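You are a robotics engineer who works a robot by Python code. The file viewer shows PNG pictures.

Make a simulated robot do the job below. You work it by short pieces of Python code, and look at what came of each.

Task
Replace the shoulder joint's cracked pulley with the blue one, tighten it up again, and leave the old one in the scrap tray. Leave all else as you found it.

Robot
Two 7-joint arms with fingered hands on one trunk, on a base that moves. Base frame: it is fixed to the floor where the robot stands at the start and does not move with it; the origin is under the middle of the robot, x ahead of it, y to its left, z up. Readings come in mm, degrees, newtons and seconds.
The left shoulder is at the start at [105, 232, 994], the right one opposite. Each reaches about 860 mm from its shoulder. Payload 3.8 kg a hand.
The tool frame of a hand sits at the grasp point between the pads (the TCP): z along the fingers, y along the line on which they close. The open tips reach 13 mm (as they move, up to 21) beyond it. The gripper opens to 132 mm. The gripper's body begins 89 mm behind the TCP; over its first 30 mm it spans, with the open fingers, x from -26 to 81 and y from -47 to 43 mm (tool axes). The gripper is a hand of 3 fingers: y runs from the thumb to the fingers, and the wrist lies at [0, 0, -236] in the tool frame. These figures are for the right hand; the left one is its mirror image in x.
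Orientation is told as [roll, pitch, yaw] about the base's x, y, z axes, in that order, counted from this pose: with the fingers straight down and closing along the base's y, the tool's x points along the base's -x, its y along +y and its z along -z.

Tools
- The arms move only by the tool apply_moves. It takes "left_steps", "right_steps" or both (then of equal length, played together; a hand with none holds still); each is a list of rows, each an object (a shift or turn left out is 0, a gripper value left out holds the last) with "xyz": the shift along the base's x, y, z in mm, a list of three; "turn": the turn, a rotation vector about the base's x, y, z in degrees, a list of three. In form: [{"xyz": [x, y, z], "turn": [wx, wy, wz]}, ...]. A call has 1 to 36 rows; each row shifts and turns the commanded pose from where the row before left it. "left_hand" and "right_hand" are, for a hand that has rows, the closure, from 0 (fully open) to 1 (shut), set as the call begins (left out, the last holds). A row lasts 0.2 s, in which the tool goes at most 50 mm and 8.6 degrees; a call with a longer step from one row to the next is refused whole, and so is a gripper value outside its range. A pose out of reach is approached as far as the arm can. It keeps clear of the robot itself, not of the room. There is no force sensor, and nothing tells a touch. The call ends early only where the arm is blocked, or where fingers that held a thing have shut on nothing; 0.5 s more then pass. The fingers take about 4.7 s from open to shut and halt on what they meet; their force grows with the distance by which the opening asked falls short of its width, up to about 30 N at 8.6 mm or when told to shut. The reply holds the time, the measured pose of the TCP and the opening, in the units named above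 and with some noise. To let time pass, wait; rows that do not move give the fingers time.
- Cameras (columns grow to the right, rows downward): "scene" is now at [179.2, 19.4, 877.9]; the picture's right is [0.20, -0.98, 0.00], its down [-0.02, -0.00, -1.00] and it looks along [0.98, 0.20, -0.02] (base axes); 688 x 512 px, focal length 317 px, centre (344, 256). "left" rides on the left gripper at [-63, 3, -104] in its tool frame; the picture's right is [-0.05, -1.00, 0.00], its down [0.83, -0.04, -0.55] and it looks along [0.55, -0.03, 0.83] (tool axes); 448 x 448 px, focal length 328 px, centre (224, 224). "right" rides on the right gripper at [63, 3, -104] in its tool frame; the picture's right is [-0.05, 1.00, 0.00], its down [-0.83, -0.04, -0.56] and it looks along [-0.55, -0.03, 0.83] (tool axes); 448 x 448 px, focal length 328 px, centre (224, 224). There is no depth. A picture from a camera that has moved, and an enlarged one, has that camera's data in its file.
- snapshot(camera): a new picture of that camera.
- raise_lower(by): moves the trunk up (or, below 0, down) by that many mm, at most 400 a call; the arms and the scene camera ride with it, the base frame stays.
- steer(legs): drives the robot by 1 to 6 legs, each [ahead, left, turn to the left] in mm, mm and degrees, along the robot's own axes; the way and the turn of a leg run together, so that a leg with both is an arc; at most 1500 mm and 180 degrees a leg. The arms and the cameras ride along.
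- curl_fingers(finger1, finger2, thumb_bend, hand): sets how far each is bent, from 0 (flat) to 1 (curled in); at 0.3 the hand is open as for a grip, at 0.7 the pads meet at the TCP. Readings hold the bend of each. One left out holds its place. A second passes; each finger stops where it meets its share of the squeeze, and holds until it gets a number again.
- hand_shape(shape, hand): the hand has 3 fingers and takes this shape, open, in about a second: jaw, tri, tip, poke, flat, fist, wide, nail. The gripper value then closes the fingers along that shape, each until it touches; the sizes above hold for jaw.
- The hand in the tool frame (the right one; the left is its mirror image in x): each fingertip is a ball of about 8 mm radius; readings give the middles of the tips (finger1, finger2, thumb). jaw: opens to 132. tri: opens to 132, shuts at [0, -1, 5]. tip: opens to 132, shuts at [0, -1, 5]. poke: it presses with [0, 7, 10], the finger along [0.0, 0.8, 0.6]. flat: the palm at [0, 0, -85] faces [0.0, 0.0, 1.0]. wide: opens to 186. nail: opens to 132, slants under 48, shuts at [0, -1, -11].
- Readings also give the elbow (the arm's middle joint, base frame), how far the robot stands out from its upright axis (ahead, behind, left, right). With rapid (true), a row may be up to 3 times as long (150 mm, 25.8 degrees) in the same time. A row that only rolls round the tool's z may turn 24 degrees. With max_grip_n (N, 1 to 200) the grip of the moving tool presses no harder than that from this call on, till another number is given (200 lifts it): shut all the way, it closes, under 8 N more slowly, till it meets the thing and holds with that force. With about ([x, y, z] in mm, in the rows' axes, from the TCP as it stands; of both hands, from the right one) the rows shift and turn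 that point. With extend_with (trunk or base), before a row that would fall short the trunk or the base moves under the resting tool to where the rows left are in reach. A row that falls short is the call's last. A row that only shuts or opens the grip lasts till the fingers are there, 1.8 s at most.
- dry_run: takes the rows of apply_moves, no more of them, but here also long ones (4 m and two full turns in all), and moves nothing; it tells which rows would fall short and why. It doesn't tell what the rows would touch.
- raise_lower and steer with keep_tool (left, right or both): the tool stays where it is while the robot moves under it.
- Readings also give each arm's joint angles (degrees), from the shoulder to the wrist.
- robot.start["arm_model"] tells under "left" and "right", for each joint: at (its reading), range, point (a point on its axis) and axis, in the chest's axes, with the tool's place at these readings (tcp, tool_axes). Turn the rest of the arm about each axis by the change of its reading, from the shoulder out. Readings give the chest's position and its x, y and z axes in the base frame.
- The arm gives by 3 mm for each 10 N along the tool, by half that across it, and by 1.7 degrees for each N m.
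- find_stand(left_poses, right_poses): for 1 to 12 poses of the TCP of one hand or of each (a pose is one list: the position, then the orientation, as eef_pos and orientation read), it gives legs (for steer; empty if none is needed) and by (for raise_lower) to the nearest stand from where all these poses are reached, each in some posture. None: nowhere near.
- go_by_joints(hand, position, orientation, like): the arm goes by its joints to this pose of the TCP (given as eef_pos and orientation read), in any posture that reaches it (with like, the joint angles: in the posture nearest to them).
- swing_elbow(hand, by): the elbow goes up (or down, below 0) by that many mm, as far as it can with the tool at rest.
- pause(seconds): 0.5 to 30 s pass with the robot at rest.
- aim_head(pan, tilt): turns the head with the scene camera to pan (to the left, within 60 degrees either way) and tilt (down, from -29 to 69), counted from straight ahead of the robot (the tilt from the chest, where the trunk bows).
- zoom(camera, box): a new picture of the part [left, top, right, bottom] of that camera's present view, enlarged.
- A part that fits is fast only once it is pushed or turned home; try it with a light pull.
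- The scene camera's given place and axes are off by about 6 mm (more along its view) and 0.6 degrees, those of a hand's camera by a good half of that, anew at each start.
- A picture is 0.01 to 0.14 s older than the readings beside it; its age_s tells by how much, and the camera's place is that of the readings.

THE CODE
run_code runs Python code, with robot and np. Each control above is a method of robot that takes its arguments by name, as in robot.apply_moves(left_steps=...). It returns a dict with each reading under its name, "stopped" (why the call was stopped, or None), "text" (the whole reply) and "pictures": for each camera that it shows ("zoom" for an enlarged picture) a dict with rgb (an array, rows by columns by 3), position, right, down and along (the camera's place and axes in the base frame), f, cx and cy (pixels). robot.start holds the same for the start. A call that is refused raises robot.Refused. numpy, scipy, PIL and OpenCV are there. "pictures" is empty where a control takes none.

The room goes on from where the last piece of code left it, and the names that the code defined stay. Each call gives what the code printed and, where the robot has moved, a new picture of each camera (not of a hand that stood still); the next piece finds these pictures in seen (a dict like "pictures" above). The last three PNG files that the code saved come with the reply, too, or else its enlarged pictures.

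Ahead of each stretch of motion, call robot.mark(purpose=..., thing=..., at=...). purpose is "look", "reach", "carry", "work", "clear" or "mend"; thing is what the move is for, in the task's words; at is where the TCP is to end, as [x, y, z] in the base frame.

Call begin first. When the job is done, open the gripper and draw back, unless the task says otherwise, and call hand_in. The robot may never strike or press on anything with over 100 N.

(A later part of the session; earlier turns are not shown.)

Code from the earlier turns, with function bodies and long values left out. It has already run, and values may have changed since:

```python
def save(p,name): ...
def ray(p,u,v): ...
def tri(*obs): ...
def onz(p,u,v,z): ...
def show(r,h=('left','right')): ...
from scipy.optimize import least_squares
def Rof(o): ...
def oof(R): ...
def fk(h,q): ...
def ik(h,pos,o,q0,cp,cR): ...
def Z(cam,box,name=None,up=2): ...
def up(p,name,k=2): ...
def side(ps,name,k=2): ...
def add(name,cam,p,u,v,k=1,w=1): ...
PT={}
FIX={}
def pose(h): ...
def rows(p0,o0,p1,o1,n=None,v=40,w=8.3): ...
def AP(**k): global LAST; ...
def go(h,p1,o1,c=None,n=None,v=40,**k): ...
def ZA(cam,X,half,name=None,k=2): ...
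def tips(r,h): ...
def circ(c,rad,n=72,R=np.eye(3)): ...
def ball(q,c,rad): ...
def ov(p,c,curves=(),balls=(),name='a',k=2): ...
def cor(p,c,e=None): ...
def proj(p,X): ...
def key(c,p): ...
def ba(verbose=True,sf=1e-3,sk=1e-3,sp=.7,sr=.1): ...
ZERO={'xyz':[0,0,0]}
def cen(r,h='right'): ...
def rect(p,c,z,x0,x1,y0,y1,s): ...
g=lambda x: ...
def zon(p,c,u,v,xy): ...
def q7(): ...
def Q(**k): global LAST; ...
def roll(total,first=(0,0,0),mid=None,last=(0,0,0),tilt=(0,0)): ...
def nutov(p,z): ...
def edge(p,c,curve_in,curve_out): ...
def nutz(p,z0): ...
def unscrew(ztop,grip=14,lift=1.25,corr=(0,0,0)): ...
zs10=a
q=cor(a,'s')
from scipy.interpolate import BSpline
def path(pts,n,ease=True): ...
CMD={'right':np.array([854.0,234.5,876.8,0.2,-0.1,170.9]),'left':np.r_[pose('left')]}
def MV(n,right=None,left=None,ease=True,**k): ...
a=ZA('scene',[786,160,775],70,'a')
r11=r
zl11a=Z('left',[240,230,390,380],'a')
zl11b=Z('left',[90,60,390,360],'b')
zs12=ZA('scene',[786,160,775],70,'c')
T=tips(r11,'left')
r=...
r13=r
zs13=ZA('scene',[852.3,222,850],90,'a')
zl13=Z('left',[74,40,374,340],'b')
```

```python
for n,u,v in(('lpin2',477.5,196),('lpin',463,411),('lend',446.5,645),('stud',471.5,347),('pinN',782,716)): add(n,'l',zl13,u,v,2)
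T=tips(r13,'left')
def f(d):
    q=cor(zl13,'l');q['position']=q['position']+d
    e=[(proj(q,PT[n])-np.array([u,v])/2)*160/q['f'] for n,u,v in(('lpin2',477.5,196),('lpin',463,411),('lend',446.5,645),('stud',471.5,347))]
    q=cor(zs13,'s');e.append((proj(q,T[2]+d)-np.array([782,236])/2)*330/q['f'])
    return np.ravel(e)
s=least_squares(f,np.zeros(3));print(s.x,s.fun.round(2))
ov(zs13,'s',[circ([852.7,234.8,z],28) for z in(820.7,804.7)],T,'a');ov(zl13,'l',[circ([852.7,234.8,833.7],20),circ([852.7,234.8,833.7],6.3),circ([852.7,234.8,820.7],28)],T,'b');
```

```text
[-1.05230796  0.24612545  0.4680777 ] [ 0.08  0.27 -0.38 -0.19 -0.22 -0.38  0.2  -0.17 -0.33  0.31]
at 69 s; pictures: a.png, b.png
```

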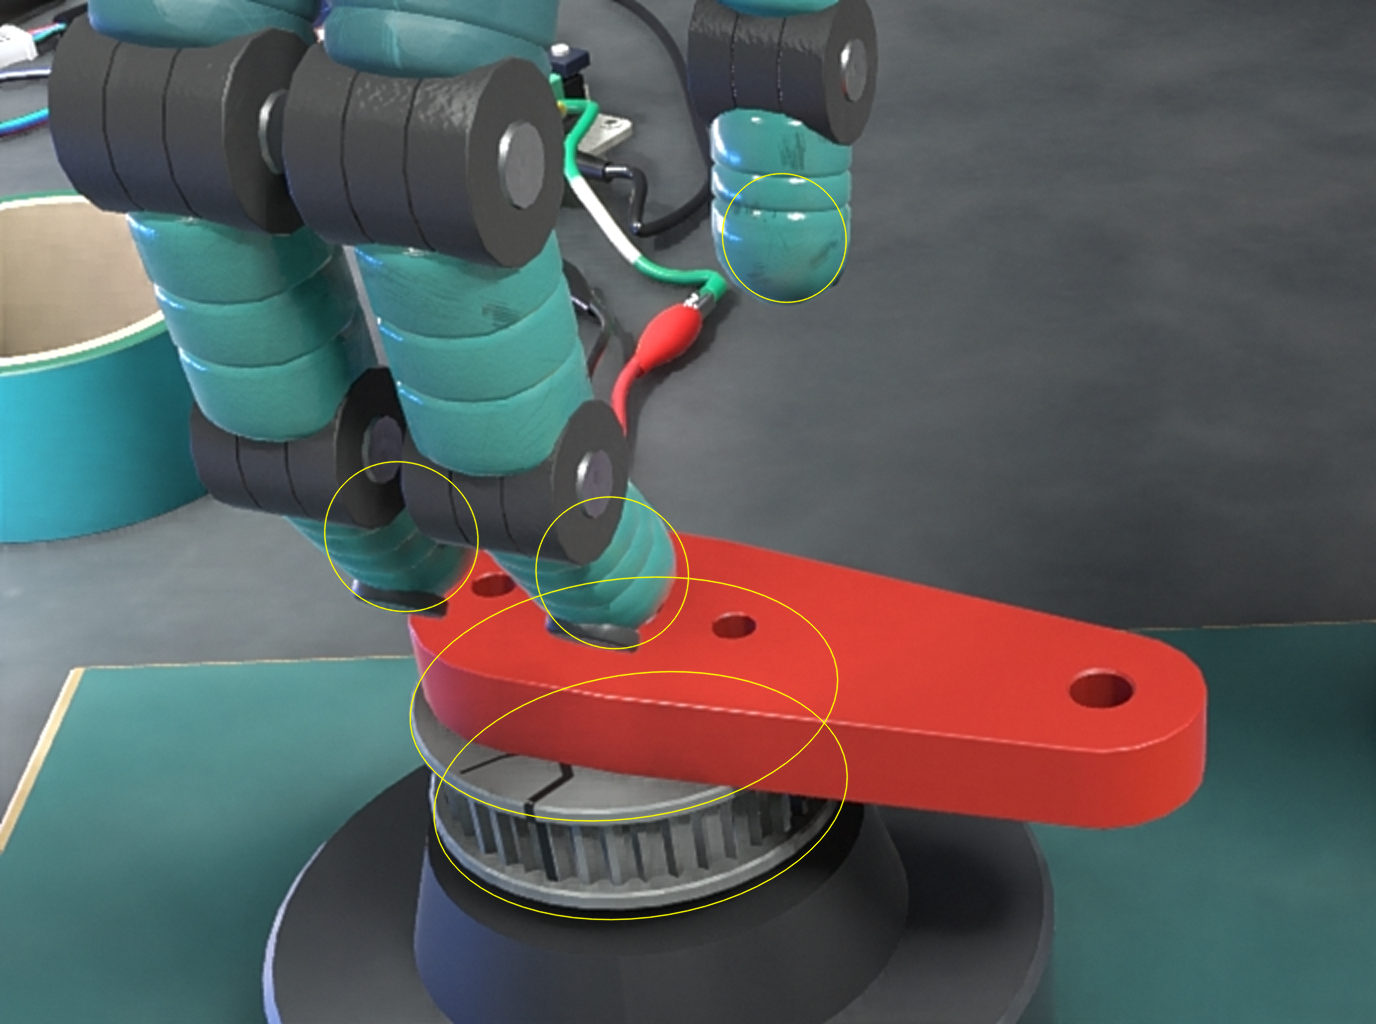

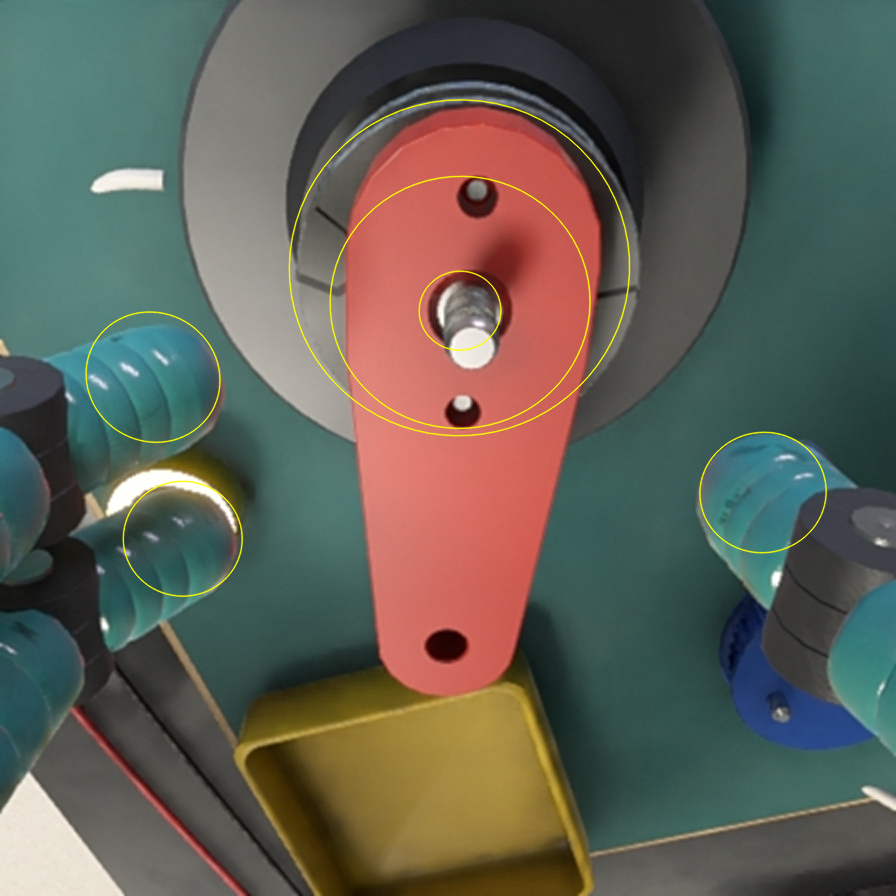

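```python
r=MV(5,left=[[852.8,218.5,834.2,0,0,88]])
r14=r;zs14=ZA('scene',[852.3,215,830],80);zl14=Z('left',[74,40,374,340])
T=tips(r,'left');print(T)
ov(zs14,'s',[circ([852.7,234.8,z],28) for z in(821.7,805.7)],T,'a');up(zl14,'b')
```

```text
t 70.6 stopped None
left [852.3, 217.8, 833.5] [0.0, -0.2, 88.2] w 61.2 bend [0.52, 0.52, 0.51] tips [[-12.1, 39.4, 4.9], [12.4, 38.4, 5.7], [0.1, -39.7, 4.1]] 
   q [91.4, 35.9, -78.1, 94.7, -98.7, 82.3, 58.6] elbow [680.3, 460.7, 1112.8]
base [425.1, 54.1, 17.8] chest [435.9, 60.2, 1154.8] [0.9185, 0.2945, -0.264] trunk [-449.0, 33.0] out [527.0, 280.0, 366.0, 511.0] head [-3.1, 42.0]
EXTRA ["left joints allow a turn about the tool's z of: [230.0, -110.0]"]
[[813.30004665 231.14863536 828.64226673]
 [813.53008201 206.6322542  827.75675065]
 [891.97771893 216.46734743 829.39967591]]
at 71 s; pictures: scene, left, a.png, b.png
```

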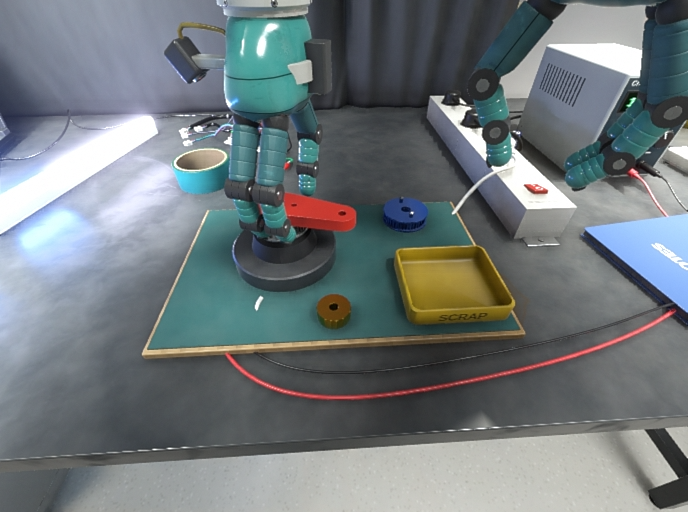

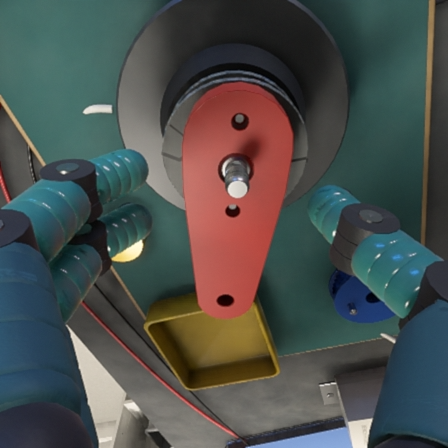

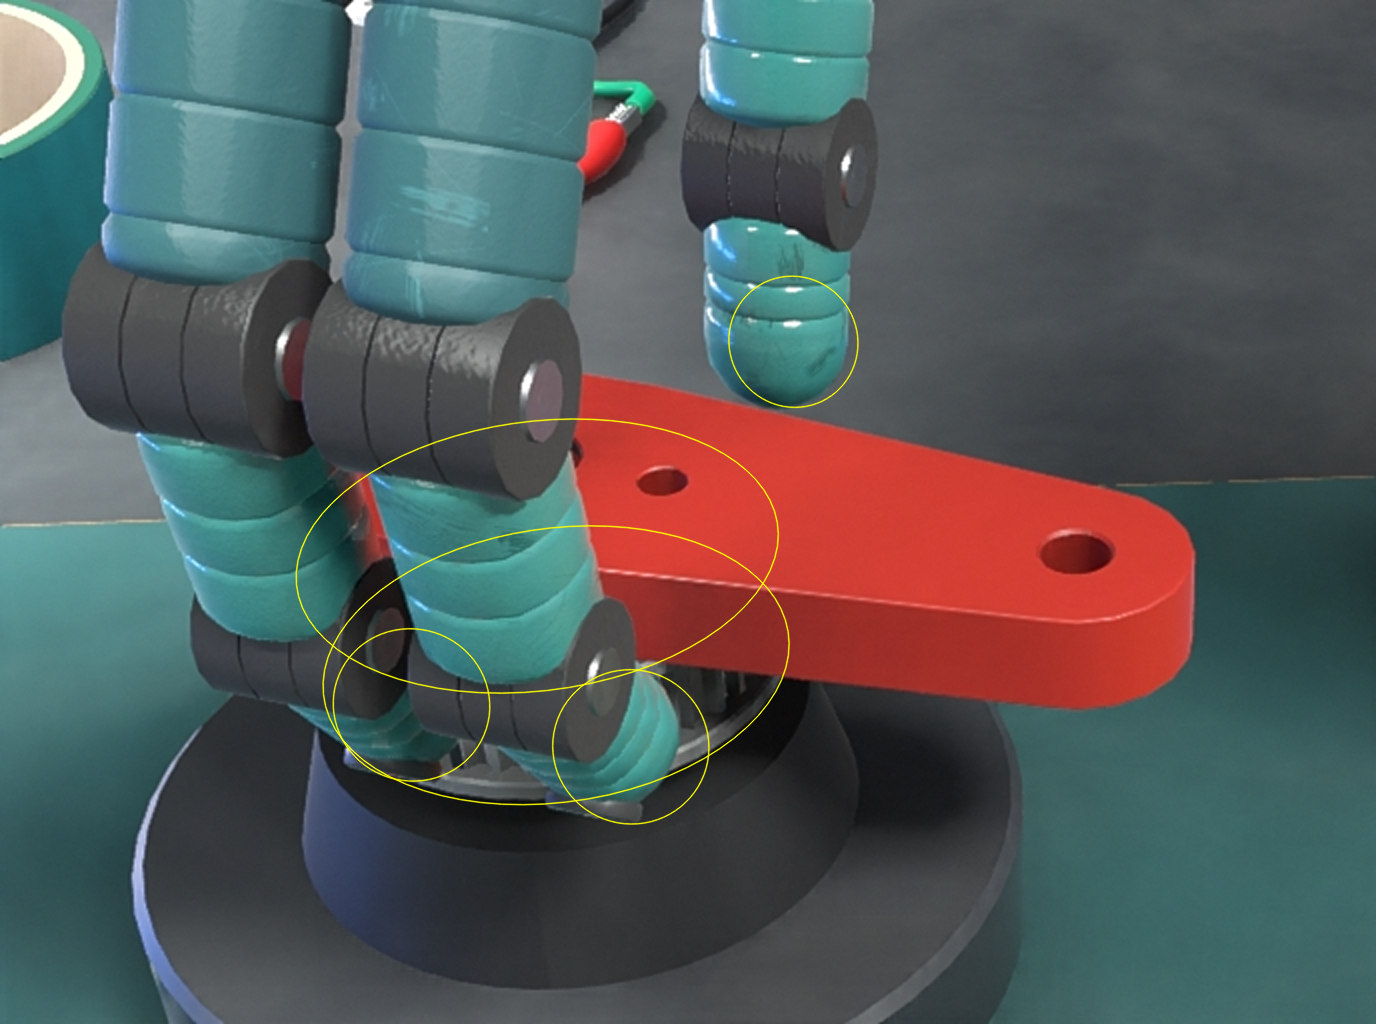

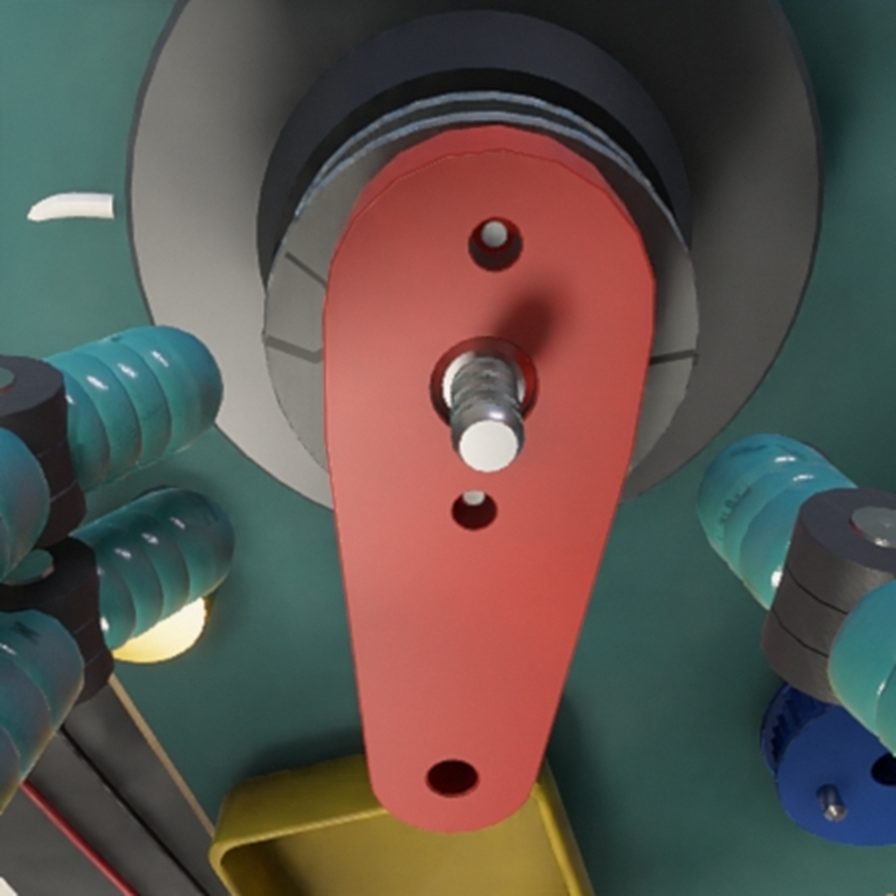

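```python
def f(d):
    q=cor(zl14,'l');q['position']=q['position']+d
    e=[(proj(q,PT[n])-np.array([u,v])/2)*130/q['f'] for n,u,v in(('lpin2',495.5,244),('lpin',475,511),('lend',453,778),('stud',489,445.5))]
    q=cor(zs14,'s');e.append((proj(q,T[2]+d)-np.array([777,336])/2)*330/q['f'])
    return np.ravel(e)
s=least_squares(f,np.zeros(3));print(s.x,s.fun.round(2))
r=AP(left_steps=[ZERO],left_hand=1.0,max_grip_n=22)
r15=r;zs15=ZA('scene',[852.3,215,830],80,'a');zl15=Z('left',[74,40,374,340],'b')
```

```text
[-0.58882258  1.7932223   0.76938096] [ 0.21  0.44 -0.36 -0.21 -0.24 -0.24  0.22 -0.08  0.11  0.15]
t 72.5 stopped None
left [852.6, 217.7, 833.9] [0.1, -0.2, 88.2] w 31.8 bend [0.58, 0.62, 0.6] tips [[-11.9, 26.4, 5.6], [12.1, 22.1, 5.1], [0.7, -24.8, 4.1]] 
   q [91.5, 35.8, -78.1, 94.6, -98.6, 82.4, 58.5] elbow [683.8, 457.8, 1113.6]
base [425.2, 54.1, 17.8] chest [436.0, 60.1, 1154.8] [0.9184, 0.2945, -0.2641] trunk [-449.0, 33.0] out [521.0, 280.0, 366.0, 511.0] head [-3.1, 42.0]
EXTRA ["left joints allow a turn about the tool's z of: [230.0, -110.0]"]
at 73 s; pictures: scene, left, a.png, b.png
```

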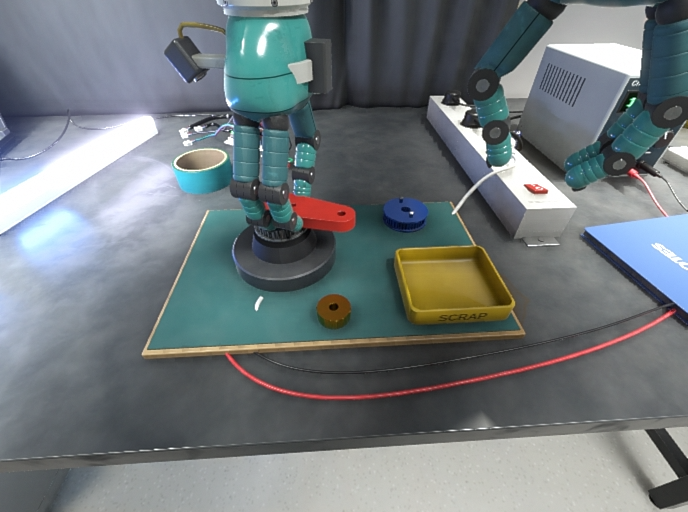

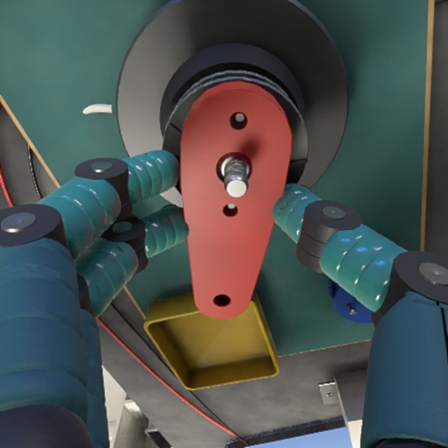

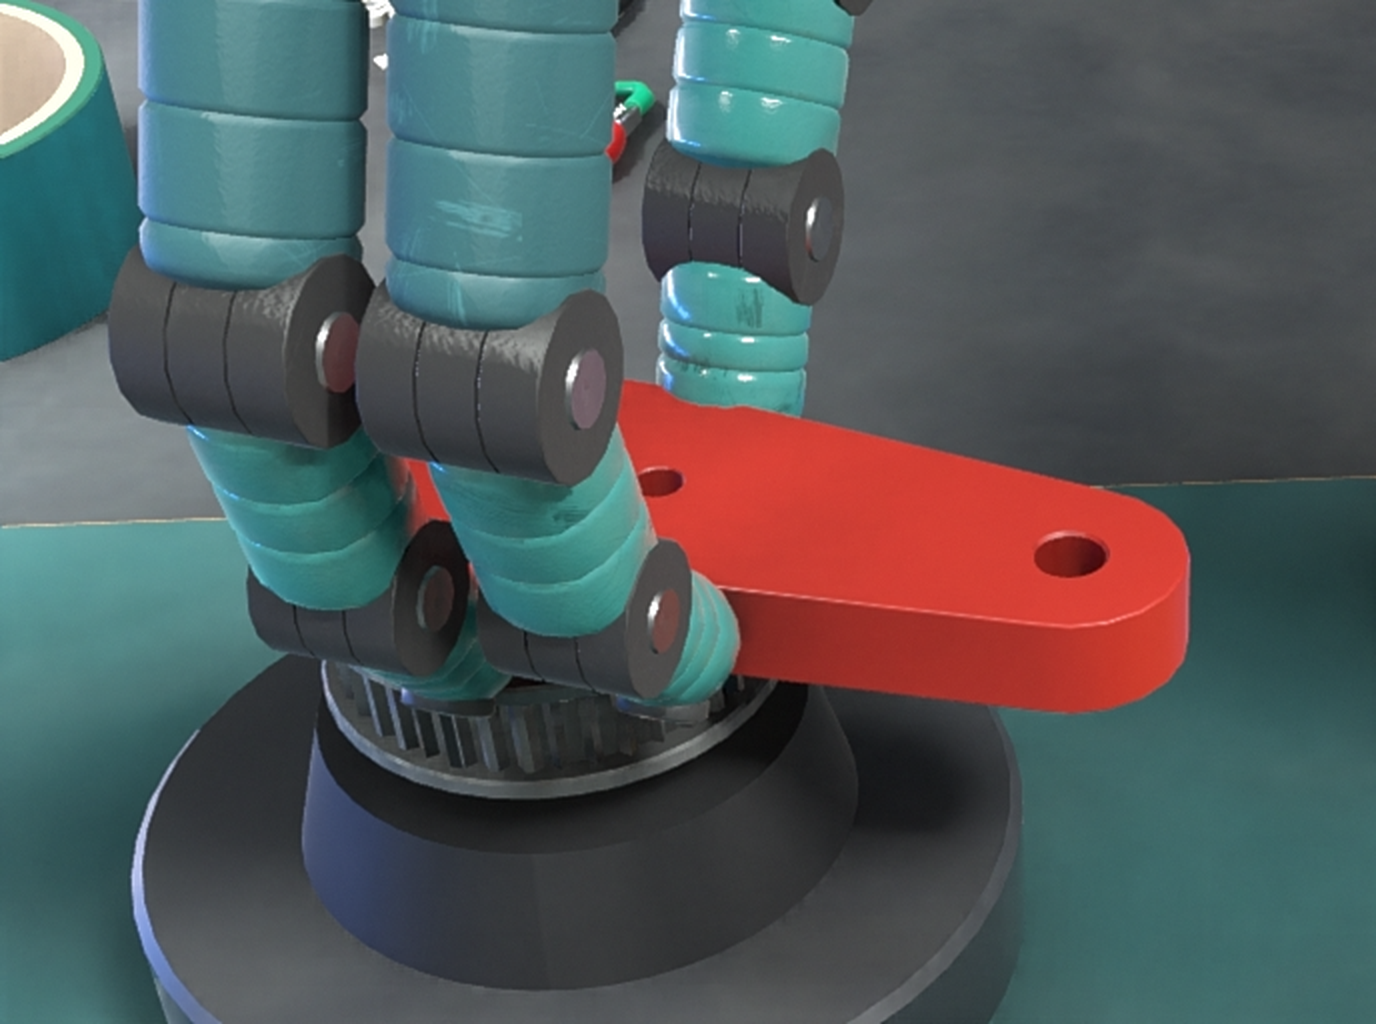

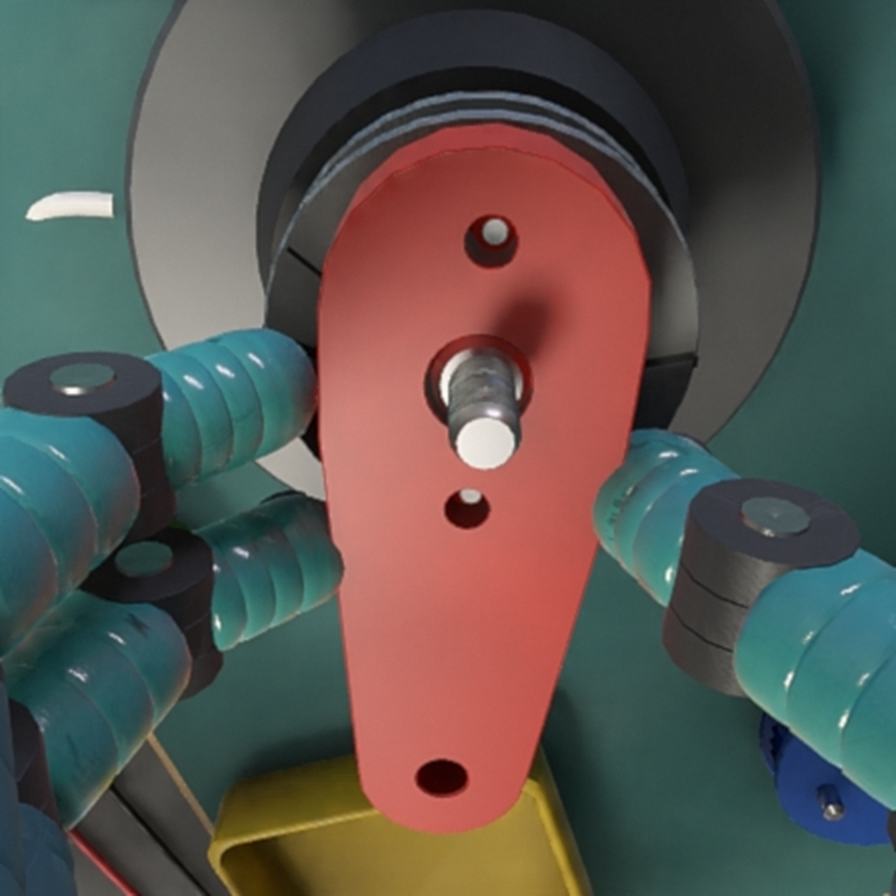

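```python
robot.mark(purpose='carry',thing='red link',at=[815,400,900])
r=MV(3,left=[[852.8,218.5,839.2,0,0,88]])
r16=r;zs16=ZA('scene',[852.3,215,830],80,'a');zl16=Z('left',[74,40,374,340],'b')
```

```text
t 73.4 stopped None
left [852.5, 218.5, 837.6] [0.1, -0.2, 88.1] w 31.7 bend [0.58, 0.62, 0.6] tips [[-11.9, 26.4, 5.6], [12.1, 22.1, 5.1], [-0.2, -23.8, 4.5]] 
   q [91.8, 36.0, -77.8, 94.8, -98.2, 82.7, 58.5] elbow [682.5, 459.6, 1117.3]
base [425.1, 54.1, 17.8] chest [436.1, 60.2, 1154.8] [0.9184, 0.2945, -0.2643] trunk [-449.0, 33.0] out [521.0, 280.0, 366.0, 511.0] head [-3.1, 42.0]
EXTRA ["left joints allow a turn about the tool's z of: [230.0, -110.0]"]
at 73 s; pictures: scene, left, a.png, b.png
```

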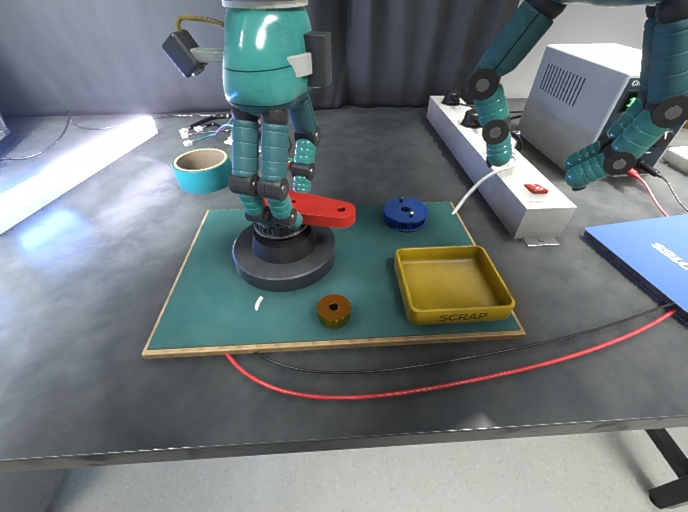

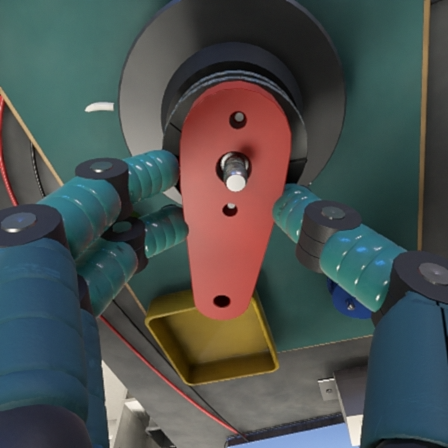

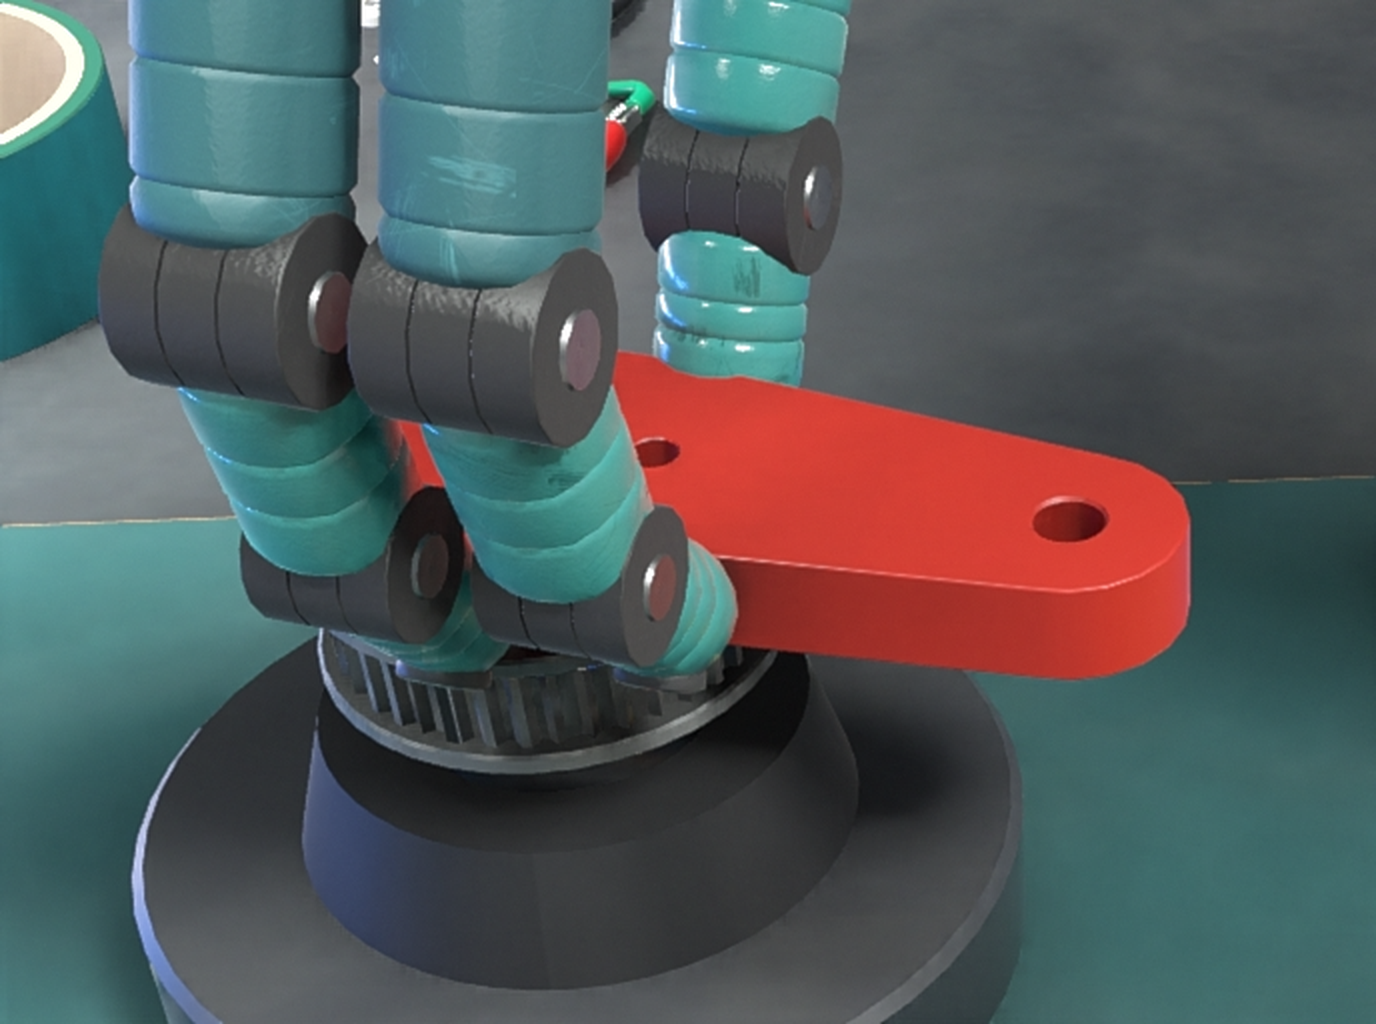

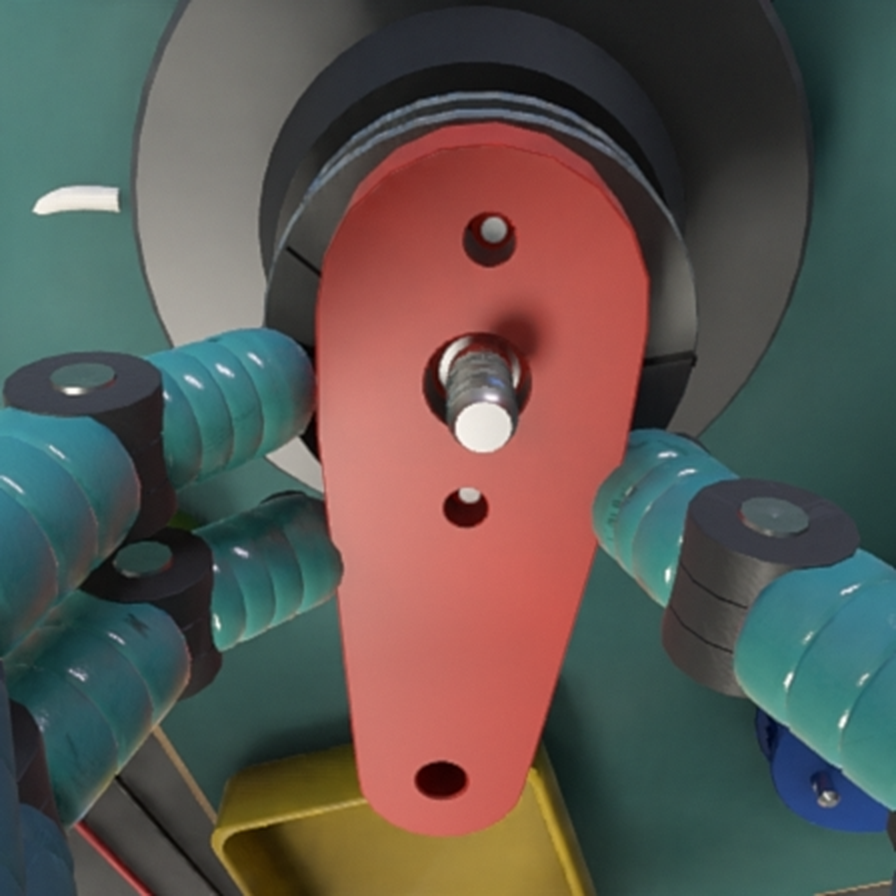

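```python
robot.mark(purpose='mend',thing='red link',at=[852.6,200.7,834.4])
r=MV(2,left=[[852.8,218.5,834.4,0,0,88]])
r=AP(left_steps=[ZERO]+[{'xyz':[-.2/3,-17.8/3,0]}]*3,left_hand=.66);CMD['left']=np.array([852.6,200.7,834.4,0,0,88])
r17=r;zl17=Z('left',[74,40,374,340],'c')
r=AP(left_steps=[ZERO],left_hand=1.0,max_grip_n=20)
r18=r;zs18=ZA('scene',[852.3,215,830],80,'a');zl18=Z('left',[74,40,374,340],'b')
```

```text
t 74.2 stopped None
left [853.1, 217.9, 835.3] [0.0, -0.3, 88.2] w 31.8 bend [0.58, 0.62, 0.6] tips [[-11.9, 26.4, 5.6], [12.1, 22.1, 5.1], [-0.2, -23.8, 4.5]] 
   q [91.6, 35.9, -77.9, 94.6, -98.5, 82.6, 58.6] elbow [681.3, 459.2, 1116.6]
base [425.2, 54.1, 17.8] chest [435.9, 60.2, 1154.8] [0.9185, 0.2945, -0.2639] trunk [-449.0, 33.0] out [521.0, 280.0, 365.0, 511.0] head [-3.1, 42.0]
EXTRA ["left joints allow a turn about the tool's z of: [230.0, -110.0]"]
t 76.2 stopped None
left [853.6, 200.0, 833.8] [0.0, -0.2, 88.1] w 43.9 bend [0.56, 0.57, 0.57] tips [[-11.8, 29.4, 4.9], [12.6, 30.3, 4.9], [0.3, -30.6, 4.0]] 
   q [92.1, 33.4, -78.1, 93.7, -98.9, 82.7, 60.2] elbow [690.5, 445.1, 1113.9]
base [425.2, 54.1, 17.8] chest [436.0, 60.0, 1154.8] [0.9184, 0.2946, -0.264] trunk [-449.0, 33.0] out [518.0, 280.0, 350.0, 511.0] head [-3.1, 42.0]
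EXTRA ["left joints allow a turn about the tool's z of: [230.0, -110.0]"]
t 77.4 stopped None
left [853.6, 200.4, 833.6] [0.0, -0.2, 88.2] w 28.1 bend [0.61, 0.62, 0.62] tips [[-11.6, 23.9, 5.2], [12.3, 21.6, 4.3], [-0.1, -20.8, 3.4]] 
   q [92.0, 33.4, -78.1, 93.7, -98.9, 82.7, 60.1] elbow [690.2, 447.0, 1111.3]
base [425.2, 54.1, 17.8] chest [436.0, 60.1, 1154.8] [0.9184, 0.2945, -0.2641] trunk [-449.0, 33.0] out [514.0, 280.0, 351.0, 511.0] head [-3.1, 42.0]
EXTRA ["left joints allow a turn about the tool's z of: [230.0, -110.0]"]
at 77 s; pictures: scene, left, c.png, a.png, b.png
```

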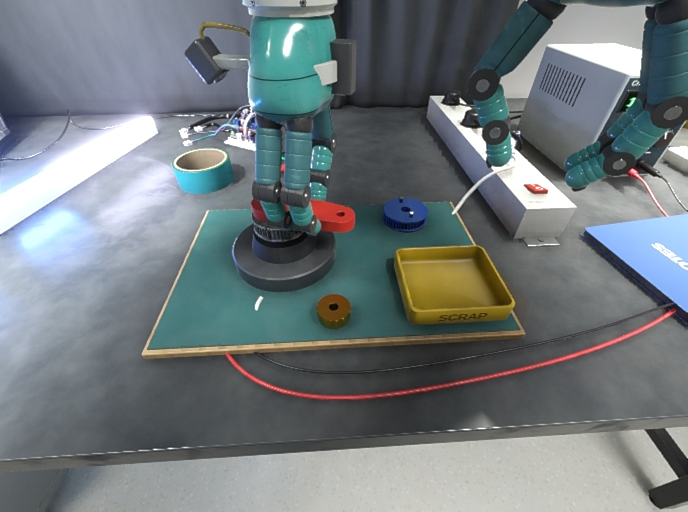

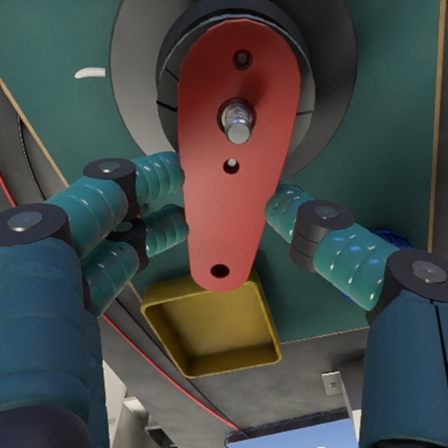

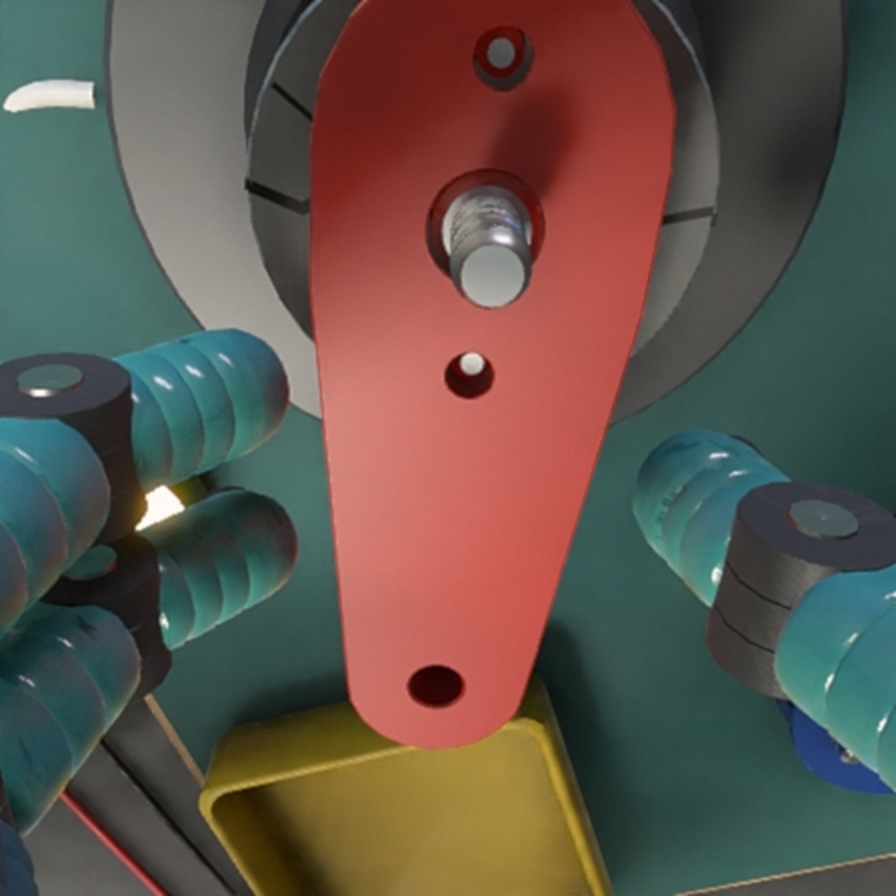

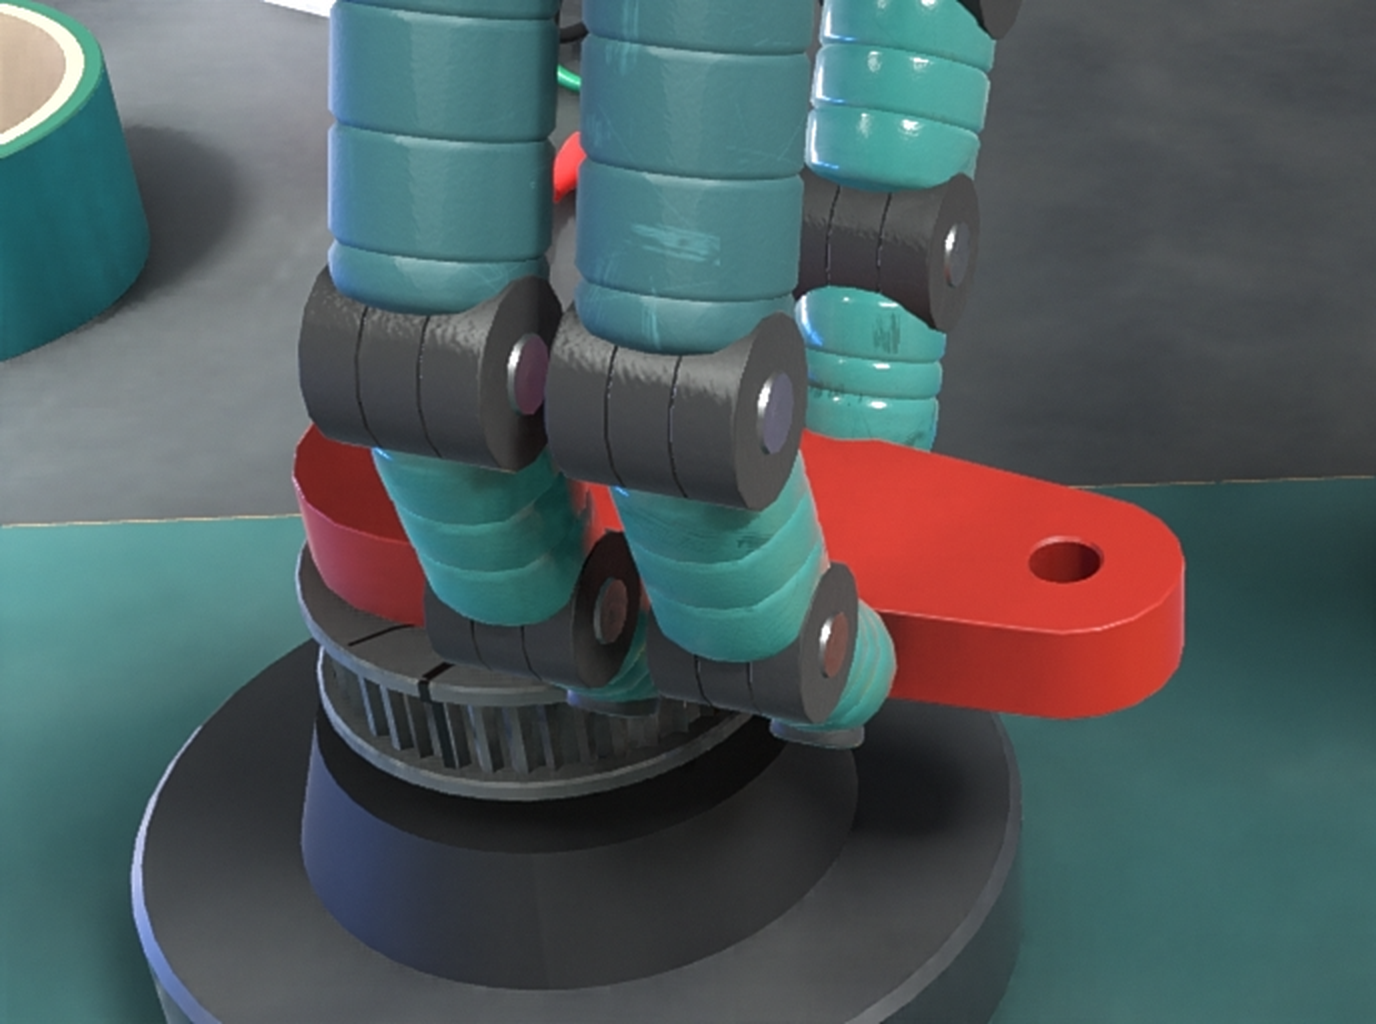

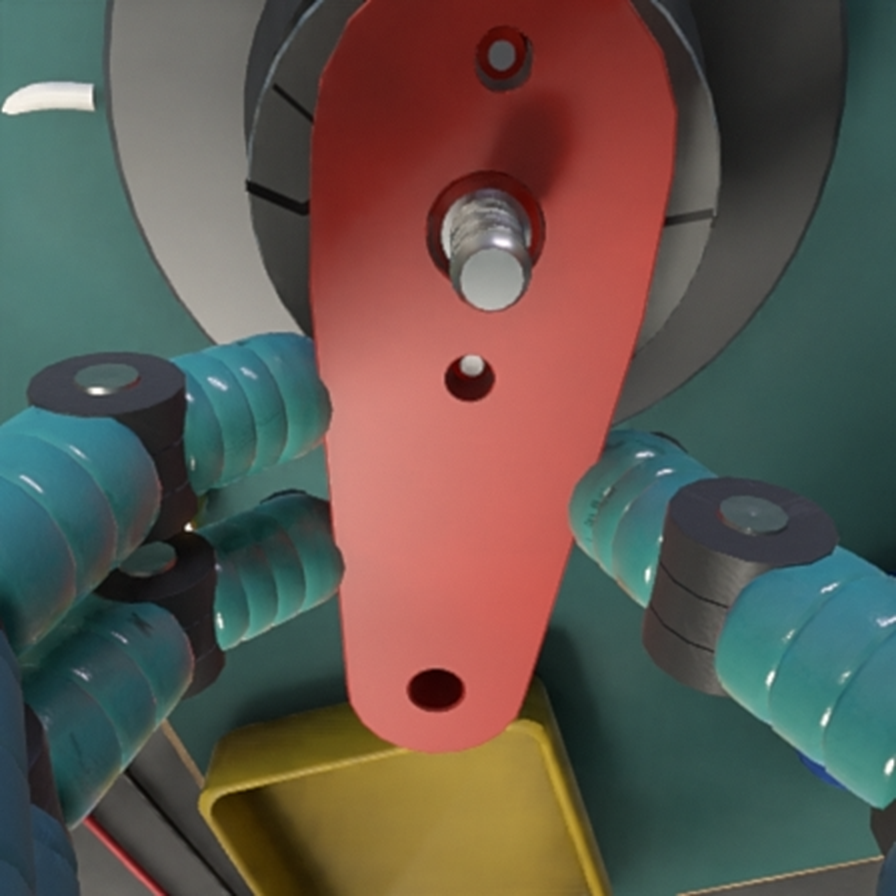

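```python
LB=[140,0,340,200]
zl18b=Z('left',LB)
robot.mark(purpose='carry',thing='red link',at=[815,400,900])
r=MV(4,left=[[852.6,200.7,844.4,0,0,88]])
r19=r;zs19=ZA('scene',[852.3,215,830],80,'a');zl19=Z('left',LB);side([zl18b,zl19],'b')
```

```text
t 78.5 stopped None
left [851.7, 201.5, 844.2] [0.0, -0.2, 88.2] w 28.2 bend [0.61, 0.62, 0.62] tips [[-12.4, 23.9, 5.3], [12.3, 21.6, 4.3], [-0.1, -20.8, 3.4]] 
   q [92.8, 33.9, -77.5, 94.4, -98.0, 83.5, 60.4] elbow [692.2, 449.6, 1118.6]
base [425.1, 54.1, 17.8] chest [435.8, 60.2, 1154.8] [0.9185, 0.2946, -0.2639] trunk [-449.0, 33.0] out [513.0, 280.0, 351.0, 511.0] head [-3.1, 42.0]
EXTRA ["left joints allow a turn about the tool's z of: [230.0, -110.0]"]
at 79 s; pictures: scene, left, a.png, b.png
```

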